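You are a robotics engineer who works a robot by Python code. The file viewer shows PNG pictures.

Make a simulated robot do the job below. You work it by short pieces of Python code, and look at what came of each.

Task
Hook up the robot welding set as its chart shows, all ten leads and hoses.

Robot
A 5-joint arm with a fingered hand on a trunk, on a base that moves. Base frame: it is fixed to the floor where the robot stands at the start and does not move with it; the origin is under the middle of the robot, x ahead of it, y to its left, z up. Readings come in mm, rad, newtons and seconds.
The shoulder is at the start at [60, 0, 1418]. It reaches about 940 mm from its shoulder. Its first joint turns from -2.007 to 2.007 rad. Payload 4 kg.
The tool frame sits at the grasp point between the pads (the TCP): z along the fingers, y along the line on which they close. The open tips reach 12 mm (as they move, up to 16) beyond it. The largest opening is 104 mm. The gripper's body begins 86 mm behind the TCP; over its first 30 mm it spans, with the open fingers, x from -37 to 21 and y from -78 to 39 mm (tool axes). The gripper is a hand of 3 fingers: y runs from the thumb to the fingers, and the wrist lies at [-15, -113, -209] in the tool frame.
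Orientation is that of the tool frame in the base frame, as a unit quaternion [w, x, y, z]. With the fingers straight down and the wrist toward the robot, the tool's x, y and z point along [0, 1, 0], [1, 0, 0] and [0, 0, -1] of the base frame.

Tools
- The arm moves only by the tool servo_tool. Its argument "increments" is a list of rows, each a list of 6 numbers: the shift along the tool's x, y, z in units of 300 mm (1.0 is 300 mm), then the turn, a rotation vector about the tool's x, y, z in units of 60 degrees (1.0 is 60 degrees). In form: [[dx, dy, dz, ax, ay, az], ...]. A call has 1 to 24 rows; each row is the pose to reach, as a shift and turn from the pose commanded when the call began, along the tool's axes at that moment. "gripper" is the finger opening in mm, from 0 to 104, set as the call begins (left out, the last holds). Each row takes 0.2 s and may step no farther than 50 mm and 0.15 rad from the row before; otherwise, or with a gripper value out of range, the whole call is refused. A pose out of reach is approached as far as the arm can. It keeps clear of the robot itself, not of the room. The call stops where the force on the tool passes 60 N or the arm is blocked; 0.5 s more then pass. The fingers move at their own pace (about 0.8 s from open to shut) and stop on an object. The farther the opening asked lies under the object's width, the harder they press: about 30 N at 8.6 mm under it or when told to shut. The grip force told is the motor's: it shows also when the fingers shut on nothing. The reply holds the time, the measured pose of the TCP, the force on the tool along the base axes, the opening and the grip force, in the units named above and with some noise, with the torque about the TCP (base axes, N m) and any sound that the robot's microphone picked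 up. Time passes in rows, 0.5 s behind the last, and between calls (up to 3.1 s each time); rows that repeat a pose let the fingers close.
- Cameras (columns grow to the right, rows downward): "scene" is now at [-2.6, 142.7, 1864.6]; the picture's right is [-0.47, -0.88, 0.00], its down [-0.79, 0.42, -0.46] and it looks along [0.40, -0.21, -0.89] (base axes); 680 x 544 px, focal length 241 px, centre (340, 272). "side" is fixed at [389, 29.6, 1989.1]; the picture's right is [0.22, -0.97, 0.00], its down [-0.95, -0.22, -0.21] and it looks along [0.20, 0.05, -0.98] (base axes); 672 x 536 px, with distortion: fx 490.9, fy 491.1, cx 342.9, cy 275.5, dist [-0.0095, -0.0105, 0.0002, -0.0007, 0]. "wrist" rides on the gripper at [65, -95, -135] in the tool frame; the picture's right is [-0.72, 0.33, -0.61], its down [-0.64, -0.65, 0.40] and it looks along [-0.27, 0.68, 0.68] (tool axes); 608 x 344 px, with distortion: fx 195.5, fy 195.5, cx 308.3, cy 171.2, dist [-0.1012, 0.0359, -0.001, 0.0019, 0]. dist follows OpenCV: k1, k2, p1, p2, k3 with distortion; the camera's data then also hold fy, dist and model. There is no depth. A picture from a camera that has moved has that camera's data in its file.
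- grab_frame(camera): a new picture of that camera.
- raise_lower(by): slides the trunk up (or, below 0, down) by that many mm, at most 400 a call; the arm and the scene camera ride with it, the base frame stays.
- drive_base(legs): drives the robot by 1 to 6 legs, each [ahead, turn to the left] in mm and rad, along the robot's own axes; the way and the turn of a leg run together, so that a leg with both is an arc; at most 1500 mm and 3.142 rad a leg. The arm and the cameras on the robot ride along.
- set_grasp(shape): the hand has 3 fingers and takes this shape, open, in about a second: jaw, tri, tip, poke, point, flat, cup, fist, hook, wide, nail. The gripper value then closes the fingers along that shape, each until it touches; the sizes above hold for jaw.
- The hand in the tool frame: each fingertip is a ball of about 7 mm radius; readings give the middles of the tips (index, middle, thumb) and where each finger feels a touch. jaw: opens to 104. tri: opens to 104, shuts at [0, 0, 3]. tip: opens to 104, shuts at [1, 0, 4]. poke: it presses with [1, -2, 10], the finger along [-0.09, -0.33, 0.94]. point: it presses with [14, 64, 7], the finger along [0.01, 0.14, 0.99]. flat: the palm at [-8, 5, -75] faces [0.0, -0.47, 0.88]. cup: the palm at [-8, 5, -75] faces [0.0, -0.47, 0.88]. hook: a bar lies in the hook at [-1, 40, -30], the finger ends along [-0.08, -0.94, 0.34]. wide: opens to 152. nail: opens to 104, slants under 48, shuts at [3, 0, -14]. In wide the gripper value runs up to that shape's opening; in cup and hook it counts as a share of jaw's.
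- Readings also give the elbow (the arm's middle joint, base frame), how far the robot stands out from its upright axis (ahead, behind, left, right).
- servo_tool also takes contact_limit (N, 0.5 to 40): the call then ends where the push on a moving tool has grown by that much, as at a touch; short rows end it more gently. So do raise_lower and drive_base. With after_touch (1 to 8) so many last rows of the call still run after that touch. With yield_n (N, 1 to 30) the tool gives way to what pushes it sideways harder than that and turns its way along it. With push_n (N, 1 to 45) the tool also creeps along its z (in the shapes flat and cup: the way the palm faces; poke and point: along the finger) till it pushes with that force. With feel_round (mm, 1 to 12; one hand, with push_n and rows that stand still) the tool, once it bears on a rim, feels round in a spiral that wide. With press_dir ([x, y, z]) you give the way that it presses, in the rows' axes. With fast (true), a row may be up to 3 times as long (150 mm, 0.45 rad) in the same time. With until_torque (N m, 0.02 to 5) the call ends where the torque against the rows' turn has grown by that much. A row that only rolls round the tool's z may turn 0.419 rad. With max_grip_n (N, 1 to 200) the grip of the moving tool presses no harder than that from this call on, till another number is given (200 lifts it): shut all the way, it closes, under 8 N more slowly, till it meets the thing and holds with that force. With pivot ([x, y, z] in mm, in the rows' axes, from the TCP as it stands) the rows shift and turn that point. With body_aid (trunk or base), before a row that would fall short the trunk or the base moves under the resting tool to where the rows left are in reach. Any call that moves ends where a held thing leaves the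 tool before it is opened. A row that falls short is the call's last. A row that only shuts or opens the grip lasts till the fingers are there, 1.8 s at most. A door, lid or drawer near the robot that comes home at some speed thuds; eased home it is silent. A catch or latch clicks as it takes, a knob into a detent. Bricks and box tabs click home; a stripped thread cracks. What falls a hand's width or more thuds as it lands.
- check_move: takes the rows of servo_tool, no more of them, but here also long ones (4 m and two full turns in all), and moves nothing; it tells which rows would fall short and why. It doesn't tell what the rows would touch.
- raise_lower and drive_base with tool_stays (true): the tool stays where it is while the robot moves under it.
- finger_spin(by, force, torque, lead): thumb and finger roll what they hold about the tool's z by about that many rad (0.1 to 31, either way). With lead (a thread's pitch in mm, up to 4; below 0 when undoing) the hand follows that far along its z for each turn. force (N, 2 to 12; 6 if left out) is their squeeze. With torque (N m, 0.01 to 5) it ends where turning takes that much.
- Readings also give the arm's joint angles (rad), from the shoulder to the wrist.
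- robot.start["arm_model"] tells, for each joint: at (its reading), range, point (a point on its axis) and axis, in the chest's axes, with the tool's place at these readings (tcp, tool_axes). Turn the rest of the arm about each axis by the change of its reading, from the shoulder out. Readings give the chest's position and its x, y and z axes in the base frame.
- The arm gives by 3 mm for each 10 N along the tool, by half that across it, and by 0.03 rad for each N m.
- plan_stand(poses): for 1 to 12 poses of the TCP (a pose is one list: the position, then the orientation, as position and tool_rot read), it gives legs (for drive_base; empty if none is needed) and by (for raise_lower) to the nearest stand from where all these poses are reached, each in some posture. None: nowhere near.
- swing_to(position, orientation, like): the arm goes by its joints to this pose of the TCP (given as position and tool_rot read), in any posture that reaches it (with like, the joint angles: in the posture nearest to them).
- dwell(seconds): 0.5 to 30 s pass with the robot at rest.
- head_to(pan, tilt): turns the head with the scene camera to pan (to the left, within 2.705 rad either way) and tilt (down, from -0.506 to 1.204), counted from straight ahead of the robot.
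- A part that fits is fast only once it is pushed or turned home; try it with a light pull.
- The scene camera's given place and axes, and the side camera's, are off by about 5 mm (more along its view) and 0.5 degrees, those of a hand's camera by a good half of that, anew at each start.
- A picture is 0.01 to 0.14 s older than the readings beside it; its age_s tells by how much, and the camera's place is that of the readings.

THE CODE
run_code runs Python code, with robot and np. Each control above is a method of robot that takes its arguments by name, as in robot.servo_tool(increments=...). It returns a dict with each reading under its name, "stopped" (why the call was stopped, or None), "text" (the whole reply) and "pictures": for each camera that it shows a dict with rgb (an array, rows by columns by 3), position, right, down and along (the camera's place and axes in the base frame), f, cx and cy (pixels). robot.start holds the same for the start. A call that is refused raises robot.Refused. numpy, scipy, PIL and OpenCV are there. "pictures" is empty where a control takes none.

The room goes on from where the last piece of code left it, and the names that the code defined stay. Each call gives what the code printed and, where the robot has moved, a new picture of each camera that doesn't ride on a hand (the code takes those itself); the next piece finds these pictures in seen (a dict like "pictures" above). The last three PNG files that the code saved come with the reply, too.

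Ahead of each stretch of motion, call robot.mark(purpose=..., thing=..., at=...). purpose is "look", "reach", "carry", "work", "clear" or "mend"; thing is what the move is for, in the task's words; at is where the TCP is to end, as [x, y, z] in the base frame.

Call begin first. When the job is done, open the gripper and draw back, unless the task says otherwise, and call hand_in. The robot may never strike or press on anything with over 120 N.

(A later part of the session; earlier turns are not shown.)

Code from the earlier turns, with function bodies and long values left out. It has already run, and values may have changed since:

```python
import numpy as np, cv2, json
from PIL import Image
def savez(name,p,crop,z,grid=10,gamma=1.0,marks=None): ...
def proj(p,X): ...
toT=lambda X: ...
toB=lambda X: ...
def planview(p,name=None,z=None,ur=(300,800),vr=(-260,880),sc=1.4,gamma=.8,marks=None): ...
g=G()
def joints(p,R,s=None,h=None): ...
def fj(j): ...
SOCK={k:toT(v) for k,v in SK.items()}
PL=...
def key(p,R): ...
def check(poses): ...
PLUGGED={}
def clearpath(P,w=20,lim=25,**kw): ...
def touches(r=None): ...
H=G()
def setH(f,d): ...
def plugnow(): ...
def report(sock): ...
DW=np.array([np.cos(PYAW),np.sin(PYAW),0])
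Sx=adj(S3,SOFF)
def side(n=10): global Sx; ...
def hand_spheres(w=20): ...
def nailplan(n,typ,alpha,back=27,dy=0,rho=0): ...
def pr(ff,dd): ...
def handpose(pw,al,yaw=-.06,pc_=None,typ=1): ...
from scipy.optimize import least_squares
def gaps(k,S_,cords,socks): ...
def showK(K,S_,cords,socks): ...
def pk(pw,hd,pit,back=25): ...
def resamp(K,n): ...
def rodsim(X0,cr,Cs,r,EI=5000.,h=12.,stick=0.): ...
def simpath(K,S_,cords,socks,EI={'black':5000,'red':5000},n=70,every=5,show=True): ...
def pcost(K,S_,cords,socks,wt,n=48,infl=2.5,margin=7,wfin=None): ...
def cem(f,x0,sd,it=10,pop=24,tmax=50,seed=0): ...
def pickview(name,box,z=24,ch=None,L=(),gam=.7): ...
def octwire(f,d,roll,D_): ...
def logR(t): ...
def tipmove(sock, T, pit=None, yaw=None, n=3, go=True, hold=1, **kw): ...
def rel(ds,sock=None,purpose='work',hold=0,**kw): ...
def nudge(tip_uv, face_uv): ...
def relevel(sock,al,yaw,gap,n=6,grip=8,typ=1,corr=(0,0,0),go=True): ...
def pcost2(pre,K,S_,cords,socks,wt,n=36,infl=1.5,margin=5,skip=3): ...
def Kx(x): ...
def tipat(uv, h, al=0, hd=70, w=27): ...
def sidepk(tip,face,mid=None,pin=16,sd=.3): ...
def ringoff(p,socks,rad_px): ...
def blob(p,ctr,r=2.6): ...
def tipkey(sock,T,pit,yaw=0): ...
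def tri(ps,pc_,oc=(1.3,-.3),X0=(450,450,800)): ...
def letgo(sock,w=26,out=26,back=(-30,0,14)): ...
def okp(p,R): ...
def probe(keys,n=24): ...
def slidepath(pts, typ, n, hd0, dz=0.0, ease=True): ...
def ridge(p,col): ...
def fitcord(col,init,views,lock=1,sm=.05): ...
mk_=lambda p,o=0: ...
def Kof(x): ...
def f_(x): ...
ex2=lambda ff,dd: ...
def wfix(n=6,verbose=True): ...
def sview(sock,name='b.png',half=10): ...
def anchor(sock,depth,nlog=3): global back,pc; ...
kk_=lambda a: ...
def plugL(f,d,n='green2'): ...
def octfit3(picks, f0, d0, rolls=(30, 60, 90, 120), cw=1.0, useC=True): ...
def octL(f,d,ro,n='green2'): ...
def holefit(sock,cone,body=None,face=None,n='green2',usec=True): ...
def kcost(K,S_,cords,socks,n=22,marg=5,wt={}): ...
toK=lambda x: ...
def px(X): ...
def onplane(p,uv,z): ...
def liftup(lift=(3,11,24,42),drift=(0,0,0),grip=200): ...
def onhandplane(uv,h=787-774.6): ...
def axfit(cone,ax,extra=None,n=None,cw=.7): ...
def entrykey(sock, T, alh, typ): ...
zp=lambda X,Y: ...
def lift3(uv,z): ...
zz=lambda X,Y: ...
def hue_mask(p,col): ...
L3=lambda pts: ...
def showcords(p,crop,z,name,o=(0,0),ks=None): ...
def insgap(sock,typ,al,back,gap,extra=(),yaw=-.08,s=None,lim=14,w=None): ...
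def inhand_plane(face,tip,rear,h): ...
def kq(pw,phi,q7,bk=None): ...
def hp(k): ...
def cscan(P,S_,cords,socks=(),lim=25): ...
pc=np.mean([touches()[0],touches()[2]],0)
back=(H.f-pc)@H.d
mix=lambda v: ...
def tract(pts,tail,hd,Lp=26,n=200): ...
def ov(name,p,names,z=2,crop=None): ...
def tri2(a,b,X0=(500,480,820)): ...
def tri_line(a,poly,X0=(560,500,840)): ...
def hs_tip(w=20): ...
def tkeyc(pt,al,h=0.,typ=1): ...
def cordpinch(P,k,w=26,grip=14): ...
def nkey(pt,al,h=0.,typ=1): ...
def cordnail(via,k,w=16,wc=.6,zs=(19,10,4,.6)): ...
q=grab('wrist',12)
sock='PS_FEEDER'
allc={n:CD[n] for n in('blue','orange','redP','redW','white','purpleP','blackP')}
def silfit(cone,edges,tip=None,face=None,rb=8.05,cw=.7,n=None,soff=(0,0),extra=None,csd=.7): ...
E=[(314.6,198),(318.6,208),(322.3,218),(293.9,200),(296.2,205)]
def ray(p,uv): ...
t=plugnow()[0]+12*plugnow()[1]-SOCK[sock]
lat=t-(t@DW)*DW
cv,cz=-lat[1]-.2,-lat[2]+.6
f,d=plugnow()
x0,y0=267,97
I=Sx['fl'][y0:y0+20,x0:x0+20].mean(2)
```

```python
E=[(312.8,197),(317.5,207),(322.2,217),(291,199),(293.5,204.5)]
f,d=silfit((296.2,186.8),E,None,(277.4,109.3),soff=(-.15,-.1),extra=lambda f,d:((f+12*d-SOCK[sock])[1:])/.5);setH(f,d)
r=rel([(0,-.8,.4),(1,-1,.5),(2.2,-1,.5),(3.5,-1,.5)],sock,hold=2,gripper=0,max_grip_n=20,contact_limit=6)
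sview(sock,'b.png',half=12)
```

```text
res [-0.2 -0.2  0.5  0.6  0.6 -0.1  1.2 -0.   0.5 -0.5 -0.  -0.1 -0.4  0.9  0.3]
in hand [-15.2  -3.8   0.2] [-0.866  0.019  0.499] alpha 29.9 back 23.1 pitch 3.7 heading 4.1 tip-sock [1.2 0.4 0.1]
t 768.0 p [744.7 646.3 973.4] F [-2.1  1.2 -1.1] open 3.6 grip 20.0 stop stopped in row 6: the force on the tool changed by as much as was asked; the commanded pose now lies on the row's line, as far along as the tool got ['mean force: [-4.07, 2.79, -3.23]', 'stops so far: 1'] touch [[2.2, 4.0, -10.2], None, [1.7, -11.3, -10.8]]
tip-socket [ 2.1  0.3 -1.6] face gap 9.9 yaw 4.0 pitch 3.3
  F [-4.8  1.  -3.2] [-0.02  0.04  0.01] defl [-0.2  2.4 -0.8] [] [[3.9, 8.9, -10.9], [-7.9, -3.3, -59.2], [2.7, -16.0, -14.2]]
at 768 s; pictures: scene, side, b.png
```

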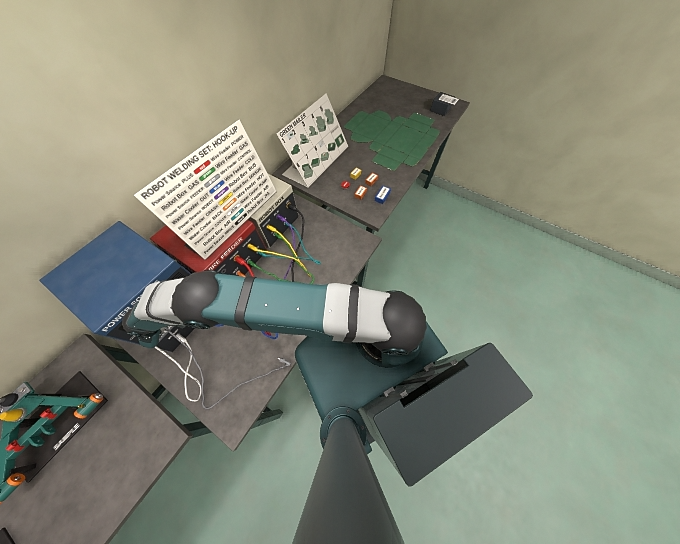

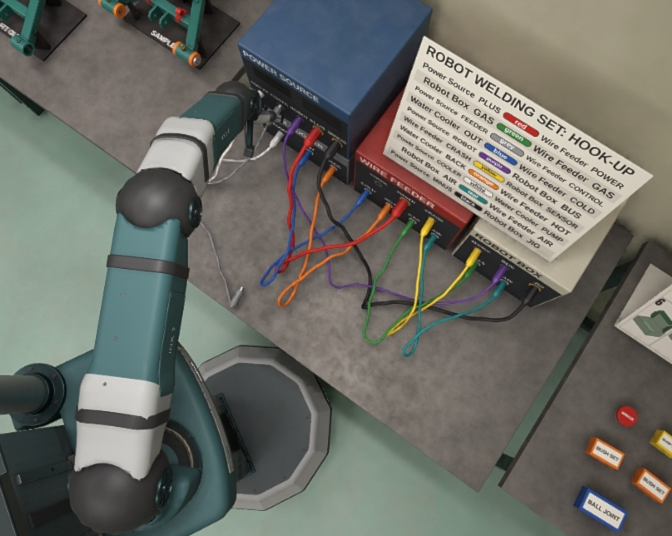

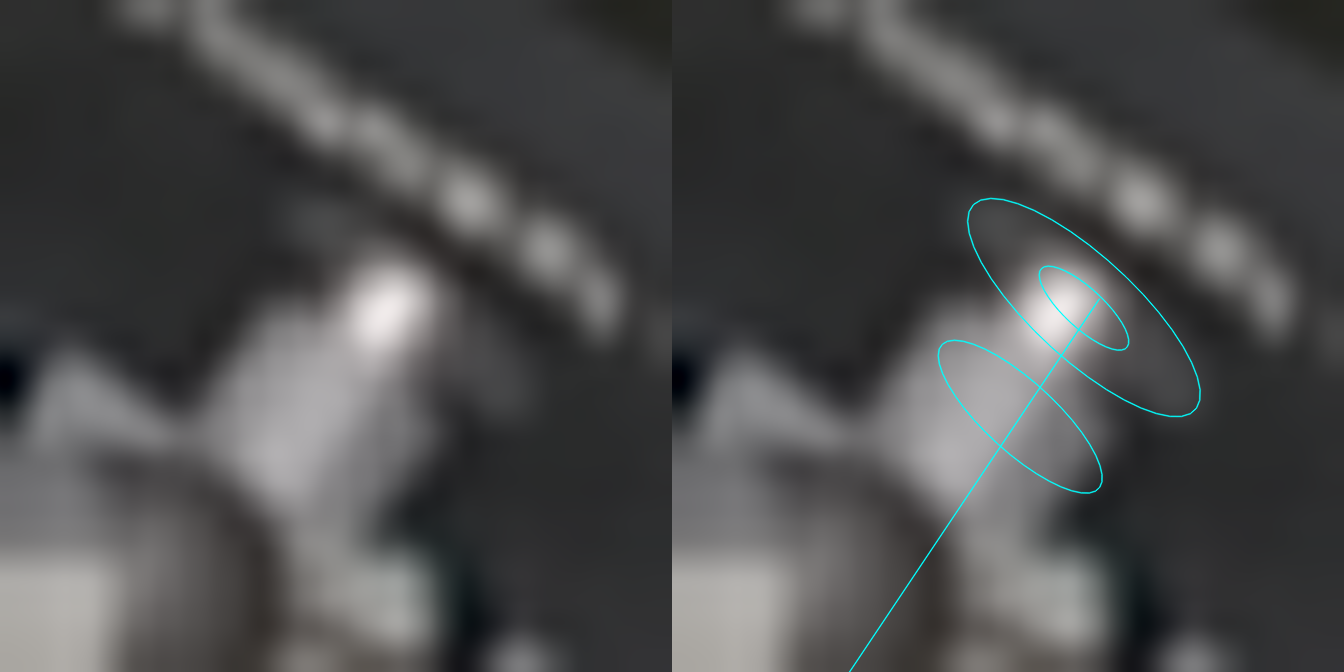

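```python
wfix(16,verbose=False)
anchor(sock,2.8,nlog=1)
pw=g.p+g.R@pc;print('pinch-axis',(pw-SOCK[sock]).round(1))
P=relevel(sock,46,-.02,8.2,typ=-1,go=False)
print(cscan(P,hand_spheres(8),allc,['PS_COOLER','PS_ROBOT'],lim=15),clearpath(P,8,lim=15),check(P).split('\n')[0])
for al in(40,46,52):print(al,[insgap(sock,-1,al,back,gp,yaw=-.02,lim=8) for gp in(8,0)])
pickview('a.png',(280,172,328,232),z=18,L=plugL(*plugnow(),'grey1'),gam=.8)
```

```text
pc [  2.   -3.6 -10.5] back 21.0 [-0.87 -0.03  0.48] alpha 29
tip-socket [2.8 0.  0. ] face gap 9.1 yaw 2.1 pitch 5.4
pinch-axis [-30.1  -1.3  -3.1]
pinch shift [0.8 1.2 3.1] turn [-9.6 -6. ]
{'white': (-5, 2, 4), 'PS_COOLER': (-1, 0, 4)} {'PS_COOLER': (-4.1, 4, 0)} every row is in reach
40 [('D632 q7 -84', {'white': (-4, 4), 'PS_COOLER': (-2, 4)}), ('D639 q7 -84', {'white': (-3, 5), 'PS_COOLER': (-7, 4)})]
46 [('D618 q7 -87', {'white': (-5, 5), 'PS_COOLER': (0, 4)}), ('D625 q7 -87', {'white': (-4, 5), 'PS_COOLER': (-5, 4)})]
52 [('D606 q7 -90', {'white': (-5, 5), 'PS_COOLER': (1, 4)}), ('D613 q7 -91', {'white': (-4, 5), 'PS_COOLER': (-3, 4)})]
at 768 s; pictures: scene, side, a.png
```

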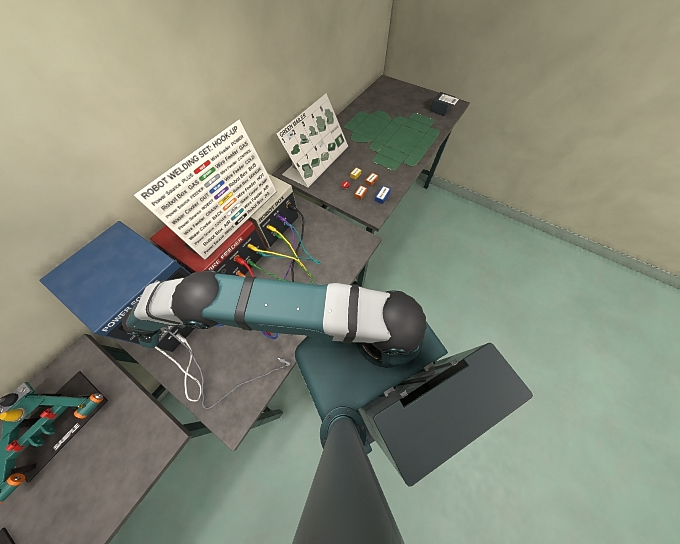

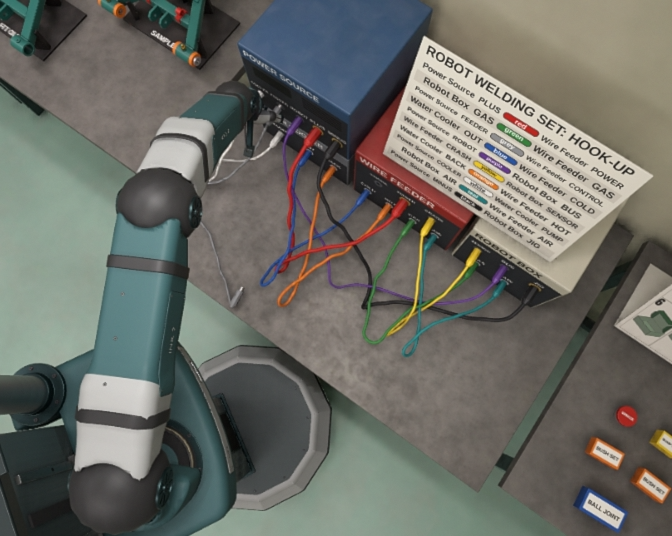

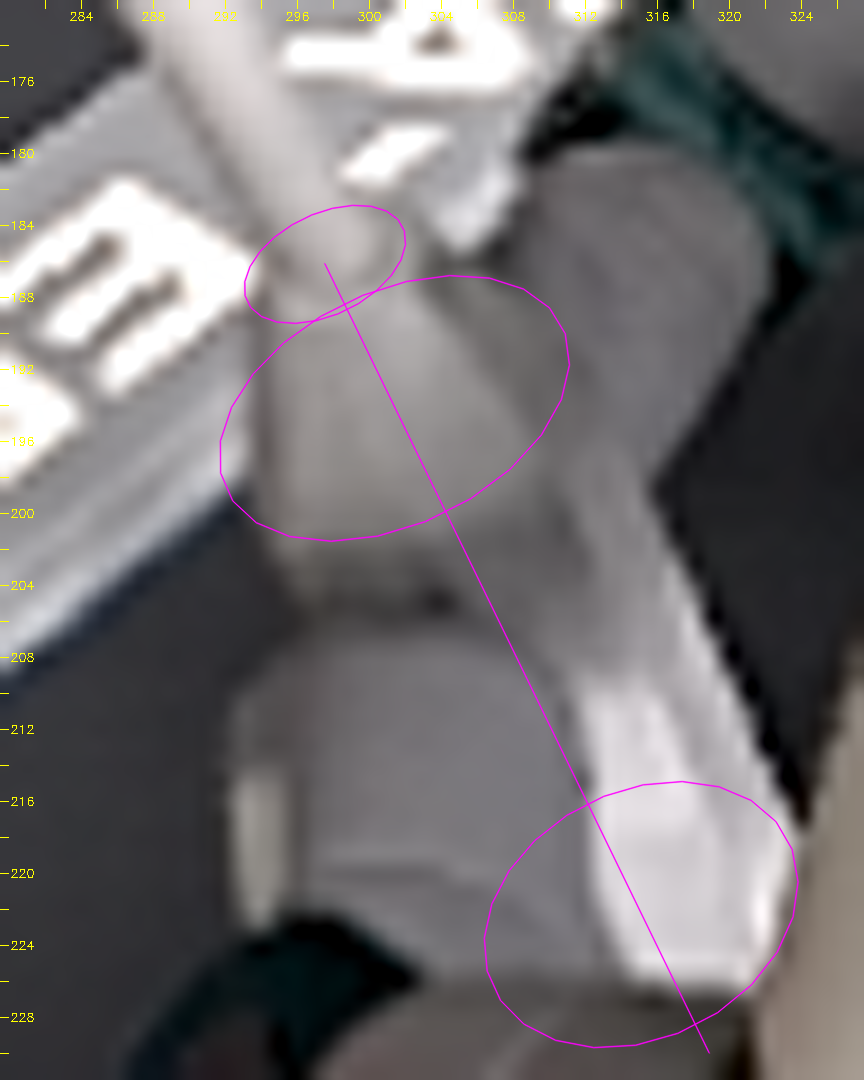

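```python
E=[(315.3,199),(319.2,208),(323.2,217),(293.8,199),(296,204)]
f,d=silfit((298.7,186.3),E,None,(277.7,108.7),soff=(-.15,-.1),extra=lambda f,d:((f+12*d-SOCK[sock])[1:])/.3,cw=1.5);setH(f,d)
back=float((f-(g.p+g.R@pc))@d);pc=H.f-back*H.d;print(pc,back)
S8=hand_spheres(6)
def whitegap(p,R):
    C=p+S8[:,:3]@R.T;s=SOCK['PS_COOLER'];us=np.linspace(0,44.5,30);rr=np.where(us<36,8.1,8.1-(us-36)/8.5*4.4)
    A=s-np.outer(us,DW);dd=np.hypot(np.linalg.norm((C[:,None]-A)[...,1:],axis=2)-rr,(C[:,None]-A)[...,0])*np.where(np.linalg.norm((C[:,None]-A)[...,1:],axis=2)>rr,1,1)-S8[:,3:4];return round(float(dd.min()),1),int(np.unravel_index(dd.argmin(),dd.shape)[0])
print('now',whitegap(g.p,g.R))
for al in(38,44,50,56):
    print(al,[(yaw,whitegap(*handpose(SOCK[sock]-DW*back,al,yaw,typ=-1)),int(joints(*handpose(SOCK[sock]-DW*back,al,yaw,typ=-1))['D'])) for yaw in(0,-.1,-.2,-.3)])
p_,R_=handpose(SOCK[sock]-DW*back,50,-.15,typ=-1);print(clearpath([(p_,R_)],6,lim=20),cscan([(p_,R_)],S8,allc,lim=20),fj(joints(p_,R_)))
```

```text
res [ 0.2 -0.3 -0.4  0.   0.7 -0.5  0.2  0.  -0.2 -0.4 -0.   0.1 -0.2  0.3  0.1]
in hand [-16.6  -4.2  -0.6] [-0.865 -0.026  0.501] alpha 30.0 back 21.0 pitch 4.3 heading 1.8 tip-sock [2.8 0.1 0. ]
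[  1.589  -3.622 -11.123] 21.029922465941993
now (-0.6, 4)
38 [(0, (-6.8, 4), 640), (-0.1, (-3.3, 4), 652), (-0.2, (0.5, 12), 664), (-0.3, (0.3, 12), 678)]
44 [(0, (-5.1, 4), 625), (-0.1, (-0.4, 4), 636), (-0.2, (1.6, 12), 649), (-0.3, (2.2, 12), 662)]
50 [(0, (-2.9, 4), 613), (-0.1, (2.7, 4), 623), (-0.2, (3.2, 12), 635), (-0.3, (4.1, 11), 647)]
56 [(0, (-0.4, 4), 603), (-0.1, (3.5, 11), 612), (-0.2, (4.1, 11), 623), (-0.3, (5.6, 11), 635)]
{'PS': (13.5, 18, 0), 'PS_COOLER': (1.0, 4, 0)} {'white': (-5, 0, 5), 'panel': (13, 0, 18)} D629 r604 radial29 j1 58 j2 1.29 j4 1.12 j6 0.11 roll-98 pitch54
at 768 s; pictures: none, as the robot has not moved
```

```python
r=relevel(sock,48,-.15,8.0,n=7,grip=9,typ=-1,corr=(0,0,-.7));print(touches())
wfix(12,verbose=False);sview(sock,'b.png',half=12)
pickview('a.png',(280,172,328,232),z=18,L=plugL(*plugnow(),'grey1'),gam=.8)
```

```text
pinch shift [1.1 0.9 1.8] turn [ -4.4 -15.1]
t 769.8 p [745.5 646.1 976.6] F [-3.9 -1.4 -1.9] open 4.5 grip 8.7 stop None ['stops so far: 1'] touch [[1.5, 3.3, -9.4], None, [2.7, -12.7, -9.1]]
   off [-1.3 -1.1  0.4] [ 0.06  0.05 -0.24]
tip-socket [ 3.3  0.1 -0. ] face gap 8.7 yaw 3.8 pitch -0.0
  F [-3.9 -1.4 -1.9] [ 0.01  0.02 -0.08] defl [-0.8  0.3 -0.1] pinch-axis [-29.7  -2.1   0. ] [] [[2.4, 7.8, -11.4], [-7.9, -3.3, -59.2], [4.7, -17.3, -12.5]]
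[array([ 1.5,  3.3, -9.4]), None, array([  2.7, -12.7,  -9.1])]
at 770 s; pictures: scene, side, b.png, a.png
```

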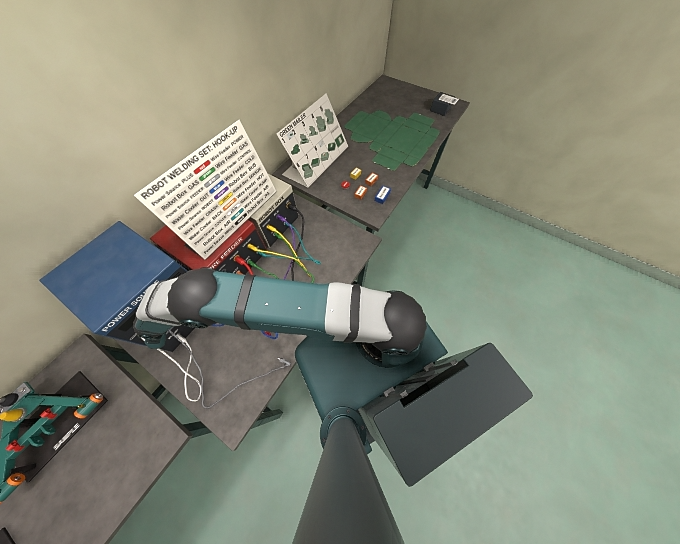

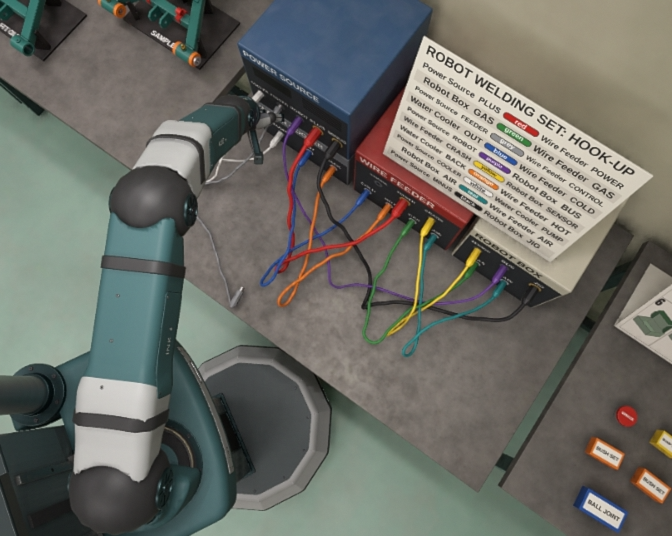

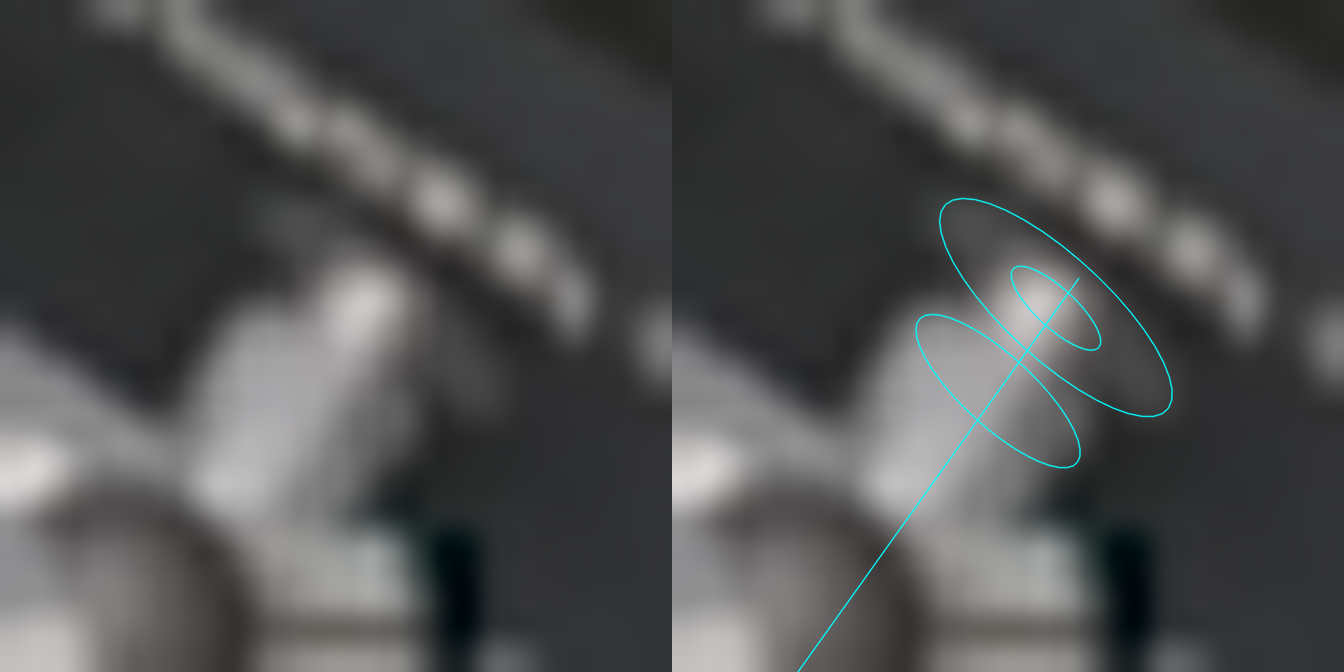

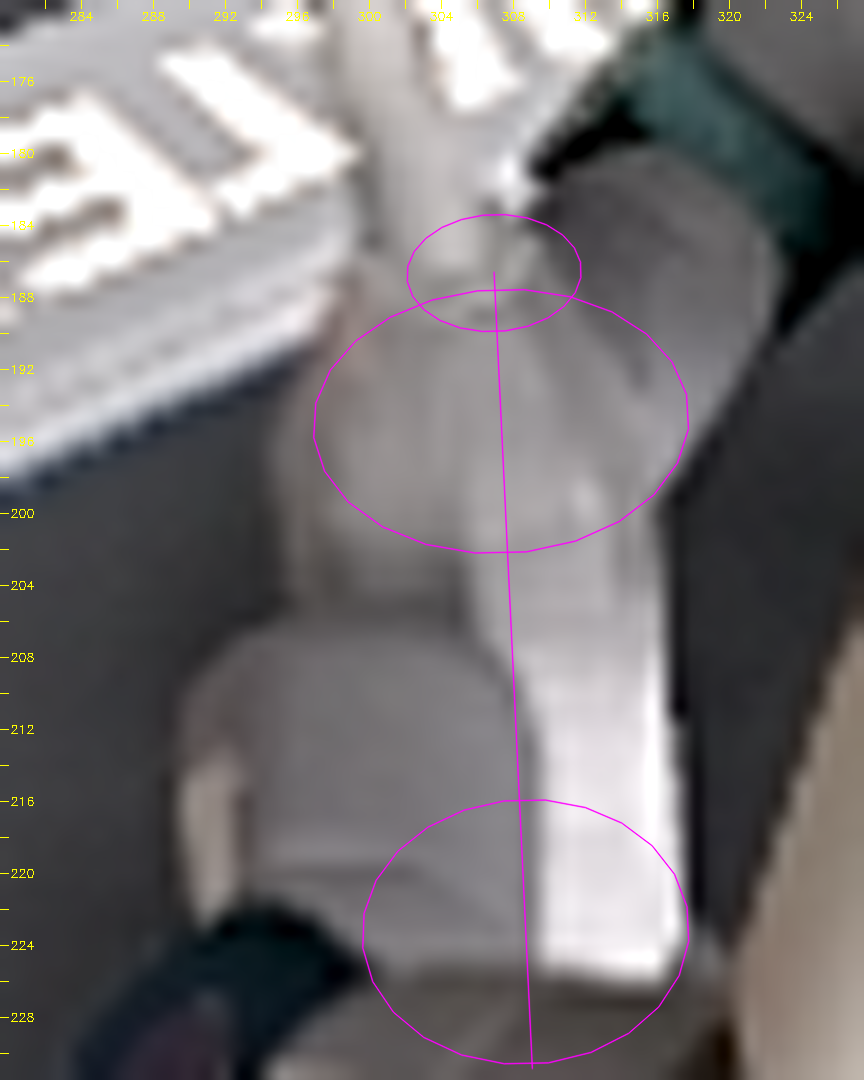

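```python
E=[(316.2,202),(316.7,210),(317.4,219),(294.6,197),(295.4,203)]
f,d=silfit((304.5,186.5),E,None,(277.9,108.5),soff=(-.15,-.1),extra=lambda f,d:((f+12*d-SOCK[sock])[1:])/.3,cw=1.5);setH(f,d)
pw=f-21*d;lat=pw-SOCK[sock];lat-=(lat@DW)*DW;print('pinch off axis',lat.round(1))
cv,cz=np.clip(-lat[1],-2.5,2.5)*.9,np.clip(-lat[2],-2,2)*.7
r=rel([(0,cv*.6,cz*.6),(0,cv,cz),(.5,cv,cz),(2,cv,cz),(3.5,cv,cz),(5,cv,cz)],sock,hold=2,gripper=0,max_grip_n=24);print(touches())
sview(sock,'b.png',half=12)
pickview('a.png',(280,172,328,232),z=18,L=plugL(*plugnow(),'grey1'),gam=.8)
```

```text
res [-0.6  0.4  0.7  0.7  0.9  0.7  1.2  0.  -0.2 -0.7  0.  -0.2  0.8  0.5  0.5]
in hand [-11.9  -5.8   2.9] [-0.716 -0.048  0.697] alpha 44.2 back 18.5 pitch 0.0 heading 6.7 tip-sock [1.8 0.2 0.1]
pinch off axis [ 0.  -3.7  0.1]
t 771.5 p [746.9 647.1 975. ] F [-9.6 -3.3 -1.4] open 4.1 grip 23.8 stop None ['mean force: [-9.68, 1.09, -1.58]', 'stops so far: 1'] touch [[1.8, 4.2, -10.0], None, [4.2, -10.7, -8.6]]
   off [-4.8 -2.3 -1.2] [-0.04  0.13 -0.08]
tip-socket [ 2.6  2.  -1.2] face gap 9.3 yaw 6.8 pitch -0.1
  F [-9.4 -2.7 -1.6] [ 0.02 -0.05 -0.06] defl [-5.  -0.2 -1.4] [] [[2.6, 8.0, -11.5], [-8.5, -1.9, -59.7], [6.4, -15.5, -13.9]]
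[array([  1.8,   4.2, -10. ]), None, array([  4.2, -10.7,  -8.6])]
at 772 s; pictures: scene, side, b.png, a.png
```

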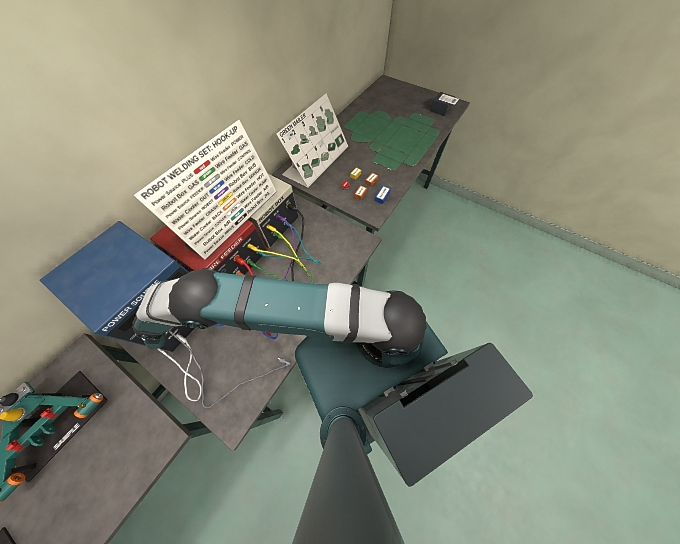

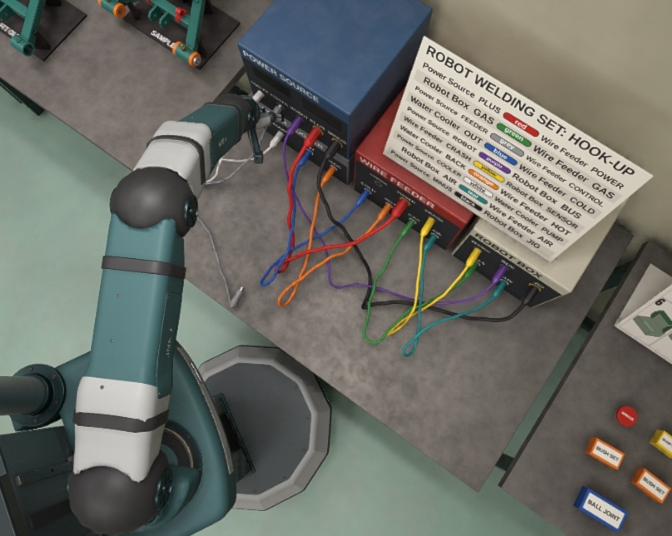

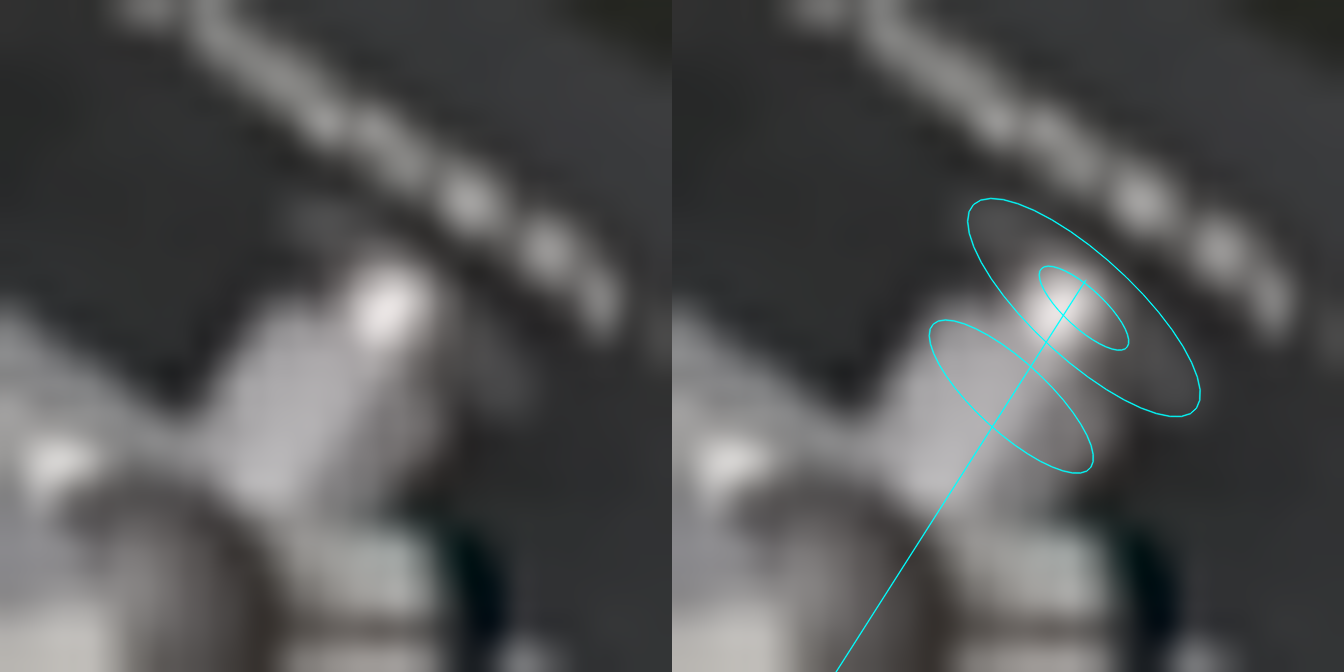

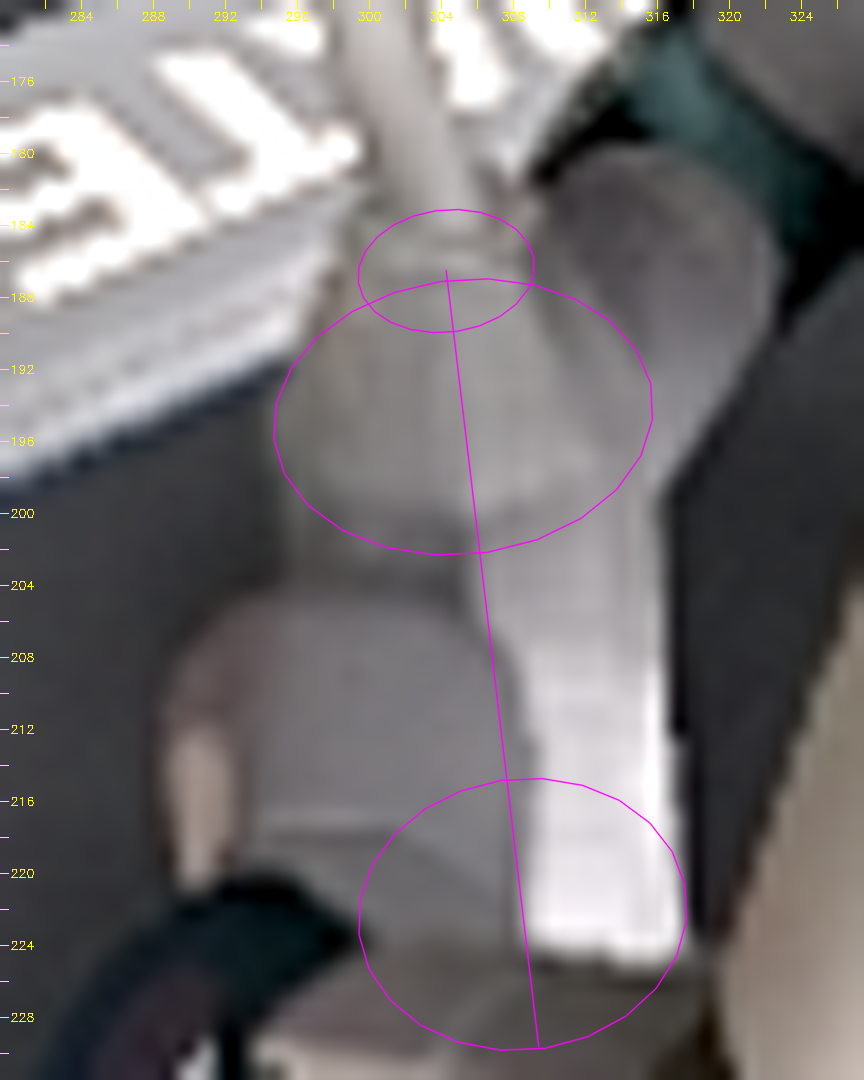

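```python
for l in g.log:
    if 633<l['t']<647 or 664<l['t']<681:
        p=toT(l['position']);print(l['t'],p.round(1),toT(l['ft_force']).round(1),toT(l['wrist_torque']).round(2),l['finger_force'],[x for x in l['text'].split('\n') if x.startswith('heard')])
print(SOCK['WF_CRASH'],SOCK['RB_SENSOR'])
wfix(16,verbose=False)
E=[(316.2,202),(316.7,210),(317.3,219),(294.6,197),(295.1,202)]
f,d=silfit((304.0,184.6),E,None,(278.0,108.3),soff=(-.15,-.1),extra=lambda f,d:((f+12*d-SOCK[sock])[1:])/.3,cw=1.5)
```

```text
634.8 [722.2 271.6 815.6] [-0.9  0.7  0.9] [0.03 0.04 0.  ] 21.2 []
635.6 [735.  271.2 813.4] [-0.5 -0.1 -0.1] [ 0.01  0.01 -0.01] 22.6 []
637.2 [735.2 269.8 815.8] [-2.   0.2 -0.8] [ 0.03  0.03 -0.03] 22.2 []
638.3 [735.8 271.5 815.5] [-0.6  0.2 -0.5] [0.01 0.01 0.  ] 22.1 []
639.7 [739.2 270.9 813. ] [-3.1  0.4 -0.8] [-0.01 -0.02 -0.03] 22.3 []
641.4 [744.9 269.3 822. ] [-2.1  1.5 -1.3] [-0.    0.05  0.02] 9.2 []
642.9 [746.5 270.7 823. ] [-8.2  3.8 -1. ] [-0.02 -0.07  0.12] 23.9 []
644.4 [752.7 269.6 823.5] [-11.9   1.8  -3.8] [-0.   -0.04  0.05] 24.0 ['heard: snap']
645.1 [752.6 270.2 823.6] [-2.4  0.3 -4.1] [0.01 0.04 0.14] 23.8 []
665.3 [724.6 213.4 895.3] [-0.6 -1.3 -0.1] [0.01 0.   0.04] 15.6 []
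666.7 [732.7 209.9 897.2] [-0.8 -1.1 -0.6] [ 0.03 -0.02  0.  ] 16.1 []
668.0 [733.2 210.3 895.7] [-2.7 -0.9  0.1] [-0.   -0.02  0.04] 15.8 []
669.1 [733.4 210.5 897.3] [-3.9 -0.7 -1.6] [-0.01 -0.02  0.01] 16.5 []
670.8 [734.2 211.7 897.3] [-0.9 -0.2 -0.5] [ 0.01 -0.02  0.04] 15.5 []
672.4 [735.9 210.4 900. ] [ 0.2 -0.3  0.1] [ 0.05 -0.05  0.03] 15.4 []
673.7 [737.3 212.3 900.8] [-4.2 -1.6 -0.1] [ 0.01 -0.08  0.04] 16.0 []
675.6 [742.1 217.3 902.1] [-5.1 -2.1 -2. ] [ 0.02 -0.    0.01] 7.6 []
677.1 [743.1 216.6 903.8] [-8.3 -2.2 -2.2] [ 0.05 -0.06  0.03] 21.9 []
678.8 [747.5 217.4 903.6] [-11.3  -1.8  -1.4] [ 0.   -0.05  0.02] 22.2 ['heard: snap']
679.5 [748.2 218.1 903.9] [-2.8 -3.2 -0.9] [ 0.06 -0.01 -0.05] 22.3 []
[767.374 223.4   914.09 ] [767.369  98.247 914.298]
res [-0.   0.2  1.2  1.2  1.3  0.9  1.5  0.   0.5 -1.4  0.  -0.4  0.7  0.9  0.7]
in hand [-11.7  -7.2   2.7] [-0.725 -0.116  0.679] alpha 42.7 back 19.3 pitch 3.0 heading 4.2 tip-sock [2.6 0.3 0.2]
at 772 s; pictures: none, as the robot has not moved
```

```python
setH(f,d)
r=rel([(1.5,.3,.4),(3,.5,.8),(4.5,.6,1.),(6,.6,1.1),(7.5,.6,1.2)],sock,hold=1,contact_limit=12);print(touches())
sview(sock,'b.png',half=12)
pickview('a.png',(280,172,328,232),z=18,L=plugL(*plugnow(),'grey1'),gam=.8)
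```

```text
t 772.9 p [752.9 648.6 976.5] F [-12.7  -3.   -2.1] open 3.2 grip 24.1 stop None ['heard: snap', 'stops so far: 1'] touch [[2.2, 4.4, -10.0], None, [5.3, -10.8, -10.0]]
   off [-6.4 -1.4 -0.8] [ 0.02  0.29 -0.09]
tip-socket [9.9 1.  1.3] face gap 2.1 yaw 3.9 pitch 2.8
  F [-12.7  -3.   -2.1] [ 0.03 -0.04 -0.06] defl [-5.3  0.  -1.4] ['heard: snap'] [[2.6, 8.0, -11.5], [-8.5, -1.9, -59.7], [6.8, -17.4, -13.9]]
[array([  2.2,   4.4, -10. ]), None, array([  5.3, -10.8, -10. ])]
at 773 s; pictures: scene, side, b.png, a.png
```

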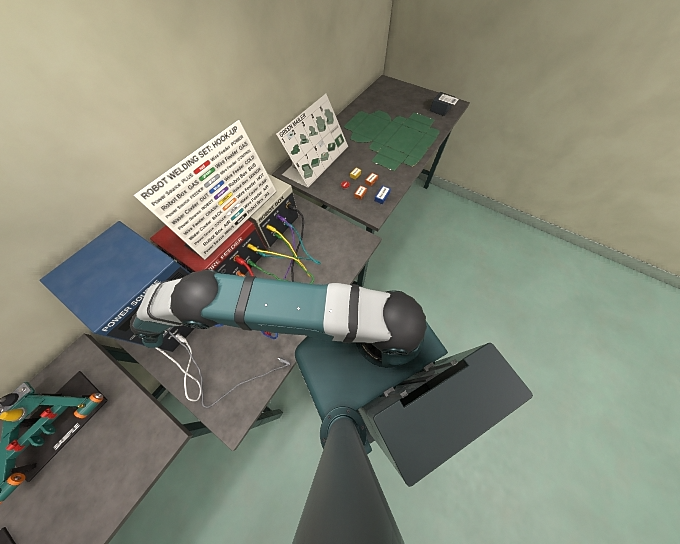

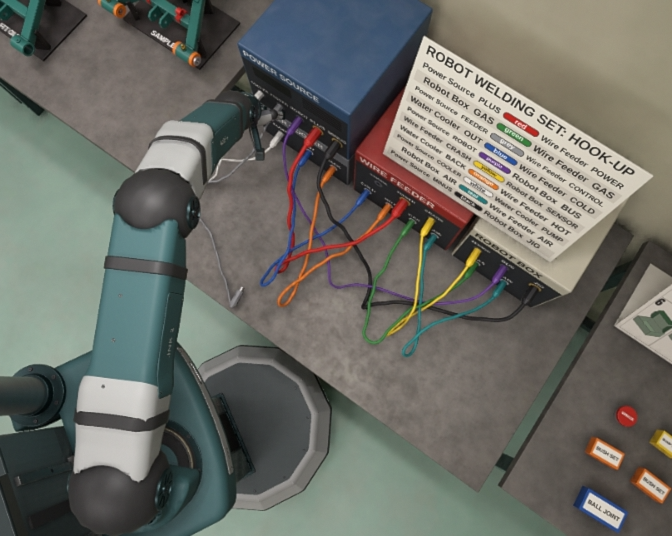

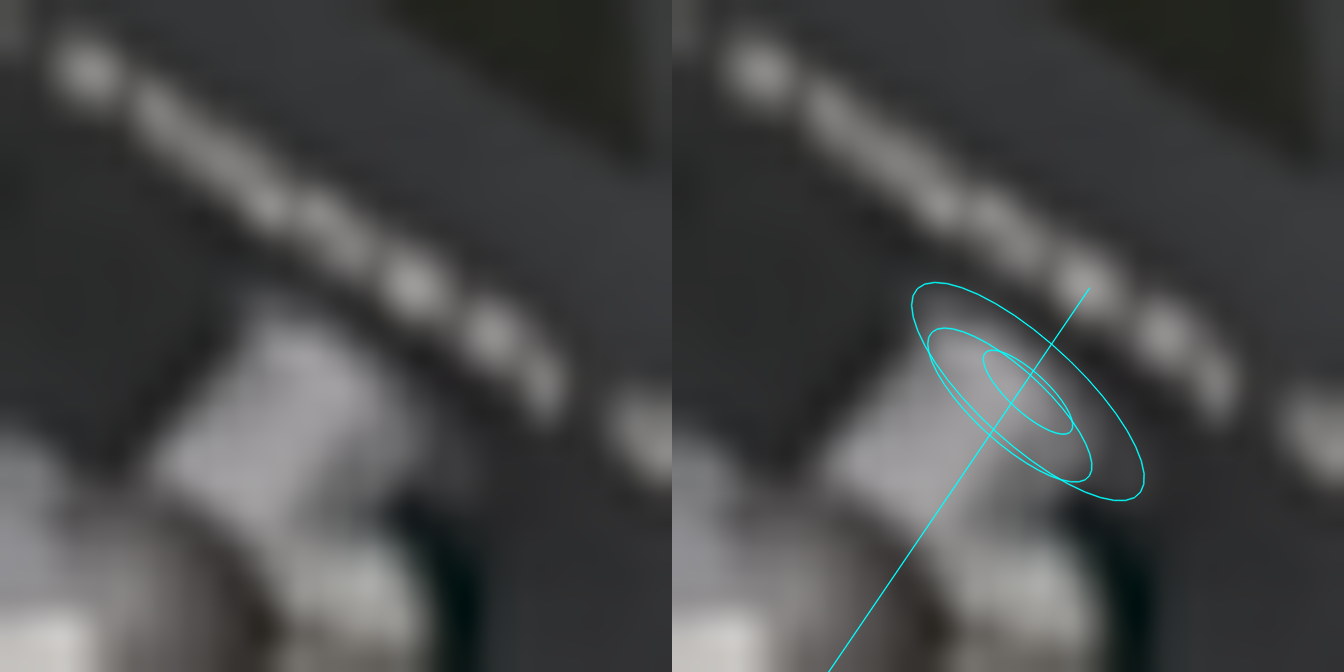

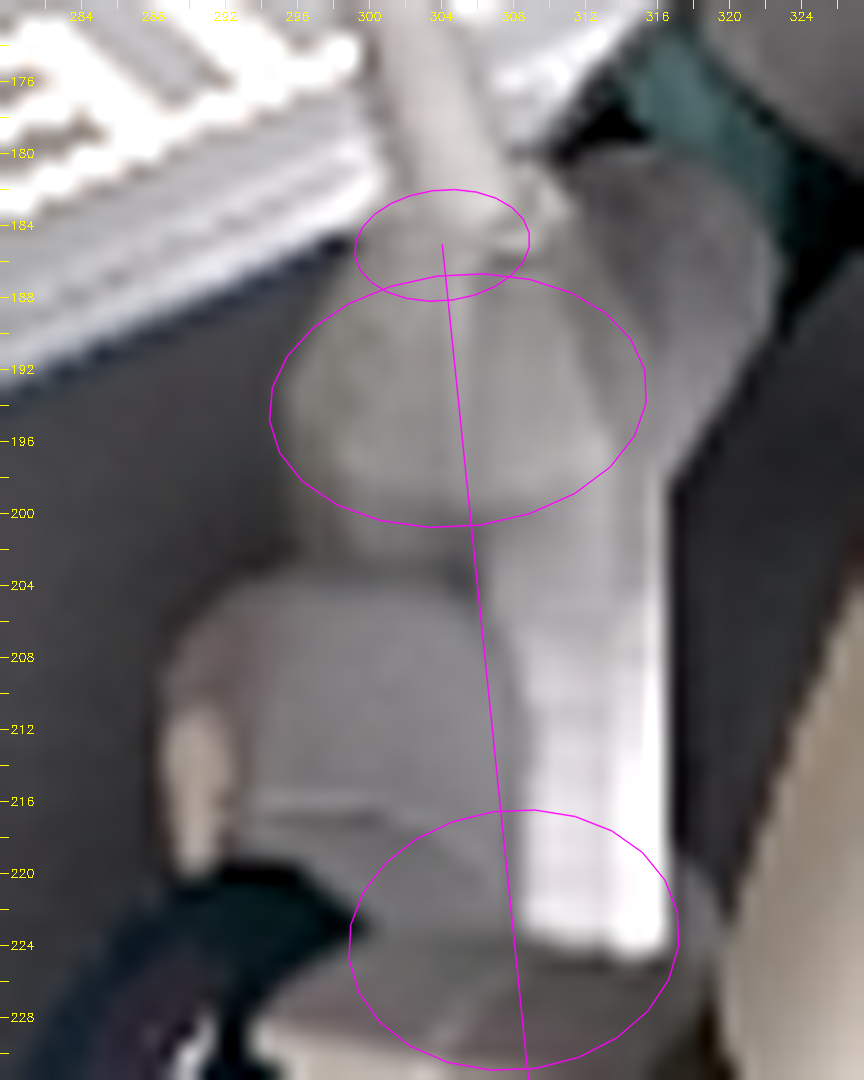

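```python
PLUGGED['PS_FEEDER']='grey1'
side(20);planview(Sx,'a.png',ur=(300,800),vr=(330,860),sc=1.9,gamma=.7)
savez('b.png',Sx,(220,278,256,314),24,gamma=.7,grid=2)
PL['grey2']=(380,515,12.)
for al in(25,32,38,44,50):
    c,Rg=nailplan('grey2',-1,al,back=25);print('   ',probe([key(c,Rg)+[100,0,150,0,0],key(c,Rg)+[20,0,50,0,0],key(c,Rg)]),cscan([(c,Rg)],hand_spheres(36),allc,lim=30))
```

```text
alpha 25.0 turn -37.4 D420 r187 radial35 j1 64 j2 1.62 j4 2.07 j6 -1.30 roll-38 pitch46 TCP [362.9 506.3 776.8]
    ([([415, 506, 881], 59, np.float64(1.26)), ([415, 506, 881], 59, np.float64(1.26))], "(row 19: the arm would meet the robot's body; short by 3.0 mm and 0.0 ") {'table': (1, 0, 15)}
alpha 32.0 turn -30.7 D424 r175 radial36 j1 65 j2 1.66 j4 2.05 j6 -1.40 roll-46 pitch43 TCP [364.6 506.7 777.8]
    ([([430, 507, 900], 58, np.float64(1.23)), ([365, 507, 778], 64, np.float64(1.66))], "(row 18: the arm would meet the robot's body; short by 14.0 mm and 0.0") {'table': (1, 0, 15)}
alpha 38.0 turn -26.0 D429 r163 radial37 j1 65 j2 1.70 j4 2.03 j6 -1.49 roll-52 pitch39 TCP [366.  507.2 778.7]
    ([([446, 507, 916], 58, np.float64(1.22)), ([366, 507, 779], 65, np.float64(1.7))], "(row 17: the arm would meet the robot's body; short by 9.0 mm and 0.0 ") {'table': (1, 0, 15)}
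alpha 44.0 turn -22.1 D436 r152 radial37 j1 66 j2 1.75 j4 2.01 j6 -1.58 roll-58 pitch35 TCP [367.1 507.8 779.6]
    ([([446, 508, 916], 58, np.float64(1.27)), ([367, 508, 780], 65, np.float64(1.75))], "(row 17: the arm would meet the robot's body; short by 20.0 mm and 0.0") {'table': (0, 0, 15)}
alpha 50.0 turn -18.8 D445 r140 radial38 j1 66 j2 1.81 j4 1.97 j6 -1.67 roll-63 pitch31 TCP [368.1 508.3 780.5]
    ([([462, 508, 928], 58, np.float64(1.28)), ([368, 508, 781], 66, np.float64(1.81))], "(row 16: the arm would meet the robot's body; short by 5.0 mm and 0.0 ") {'table': (0, 0, 15)}
at 773 s; pictures: scene, side, a.png, b.png
```

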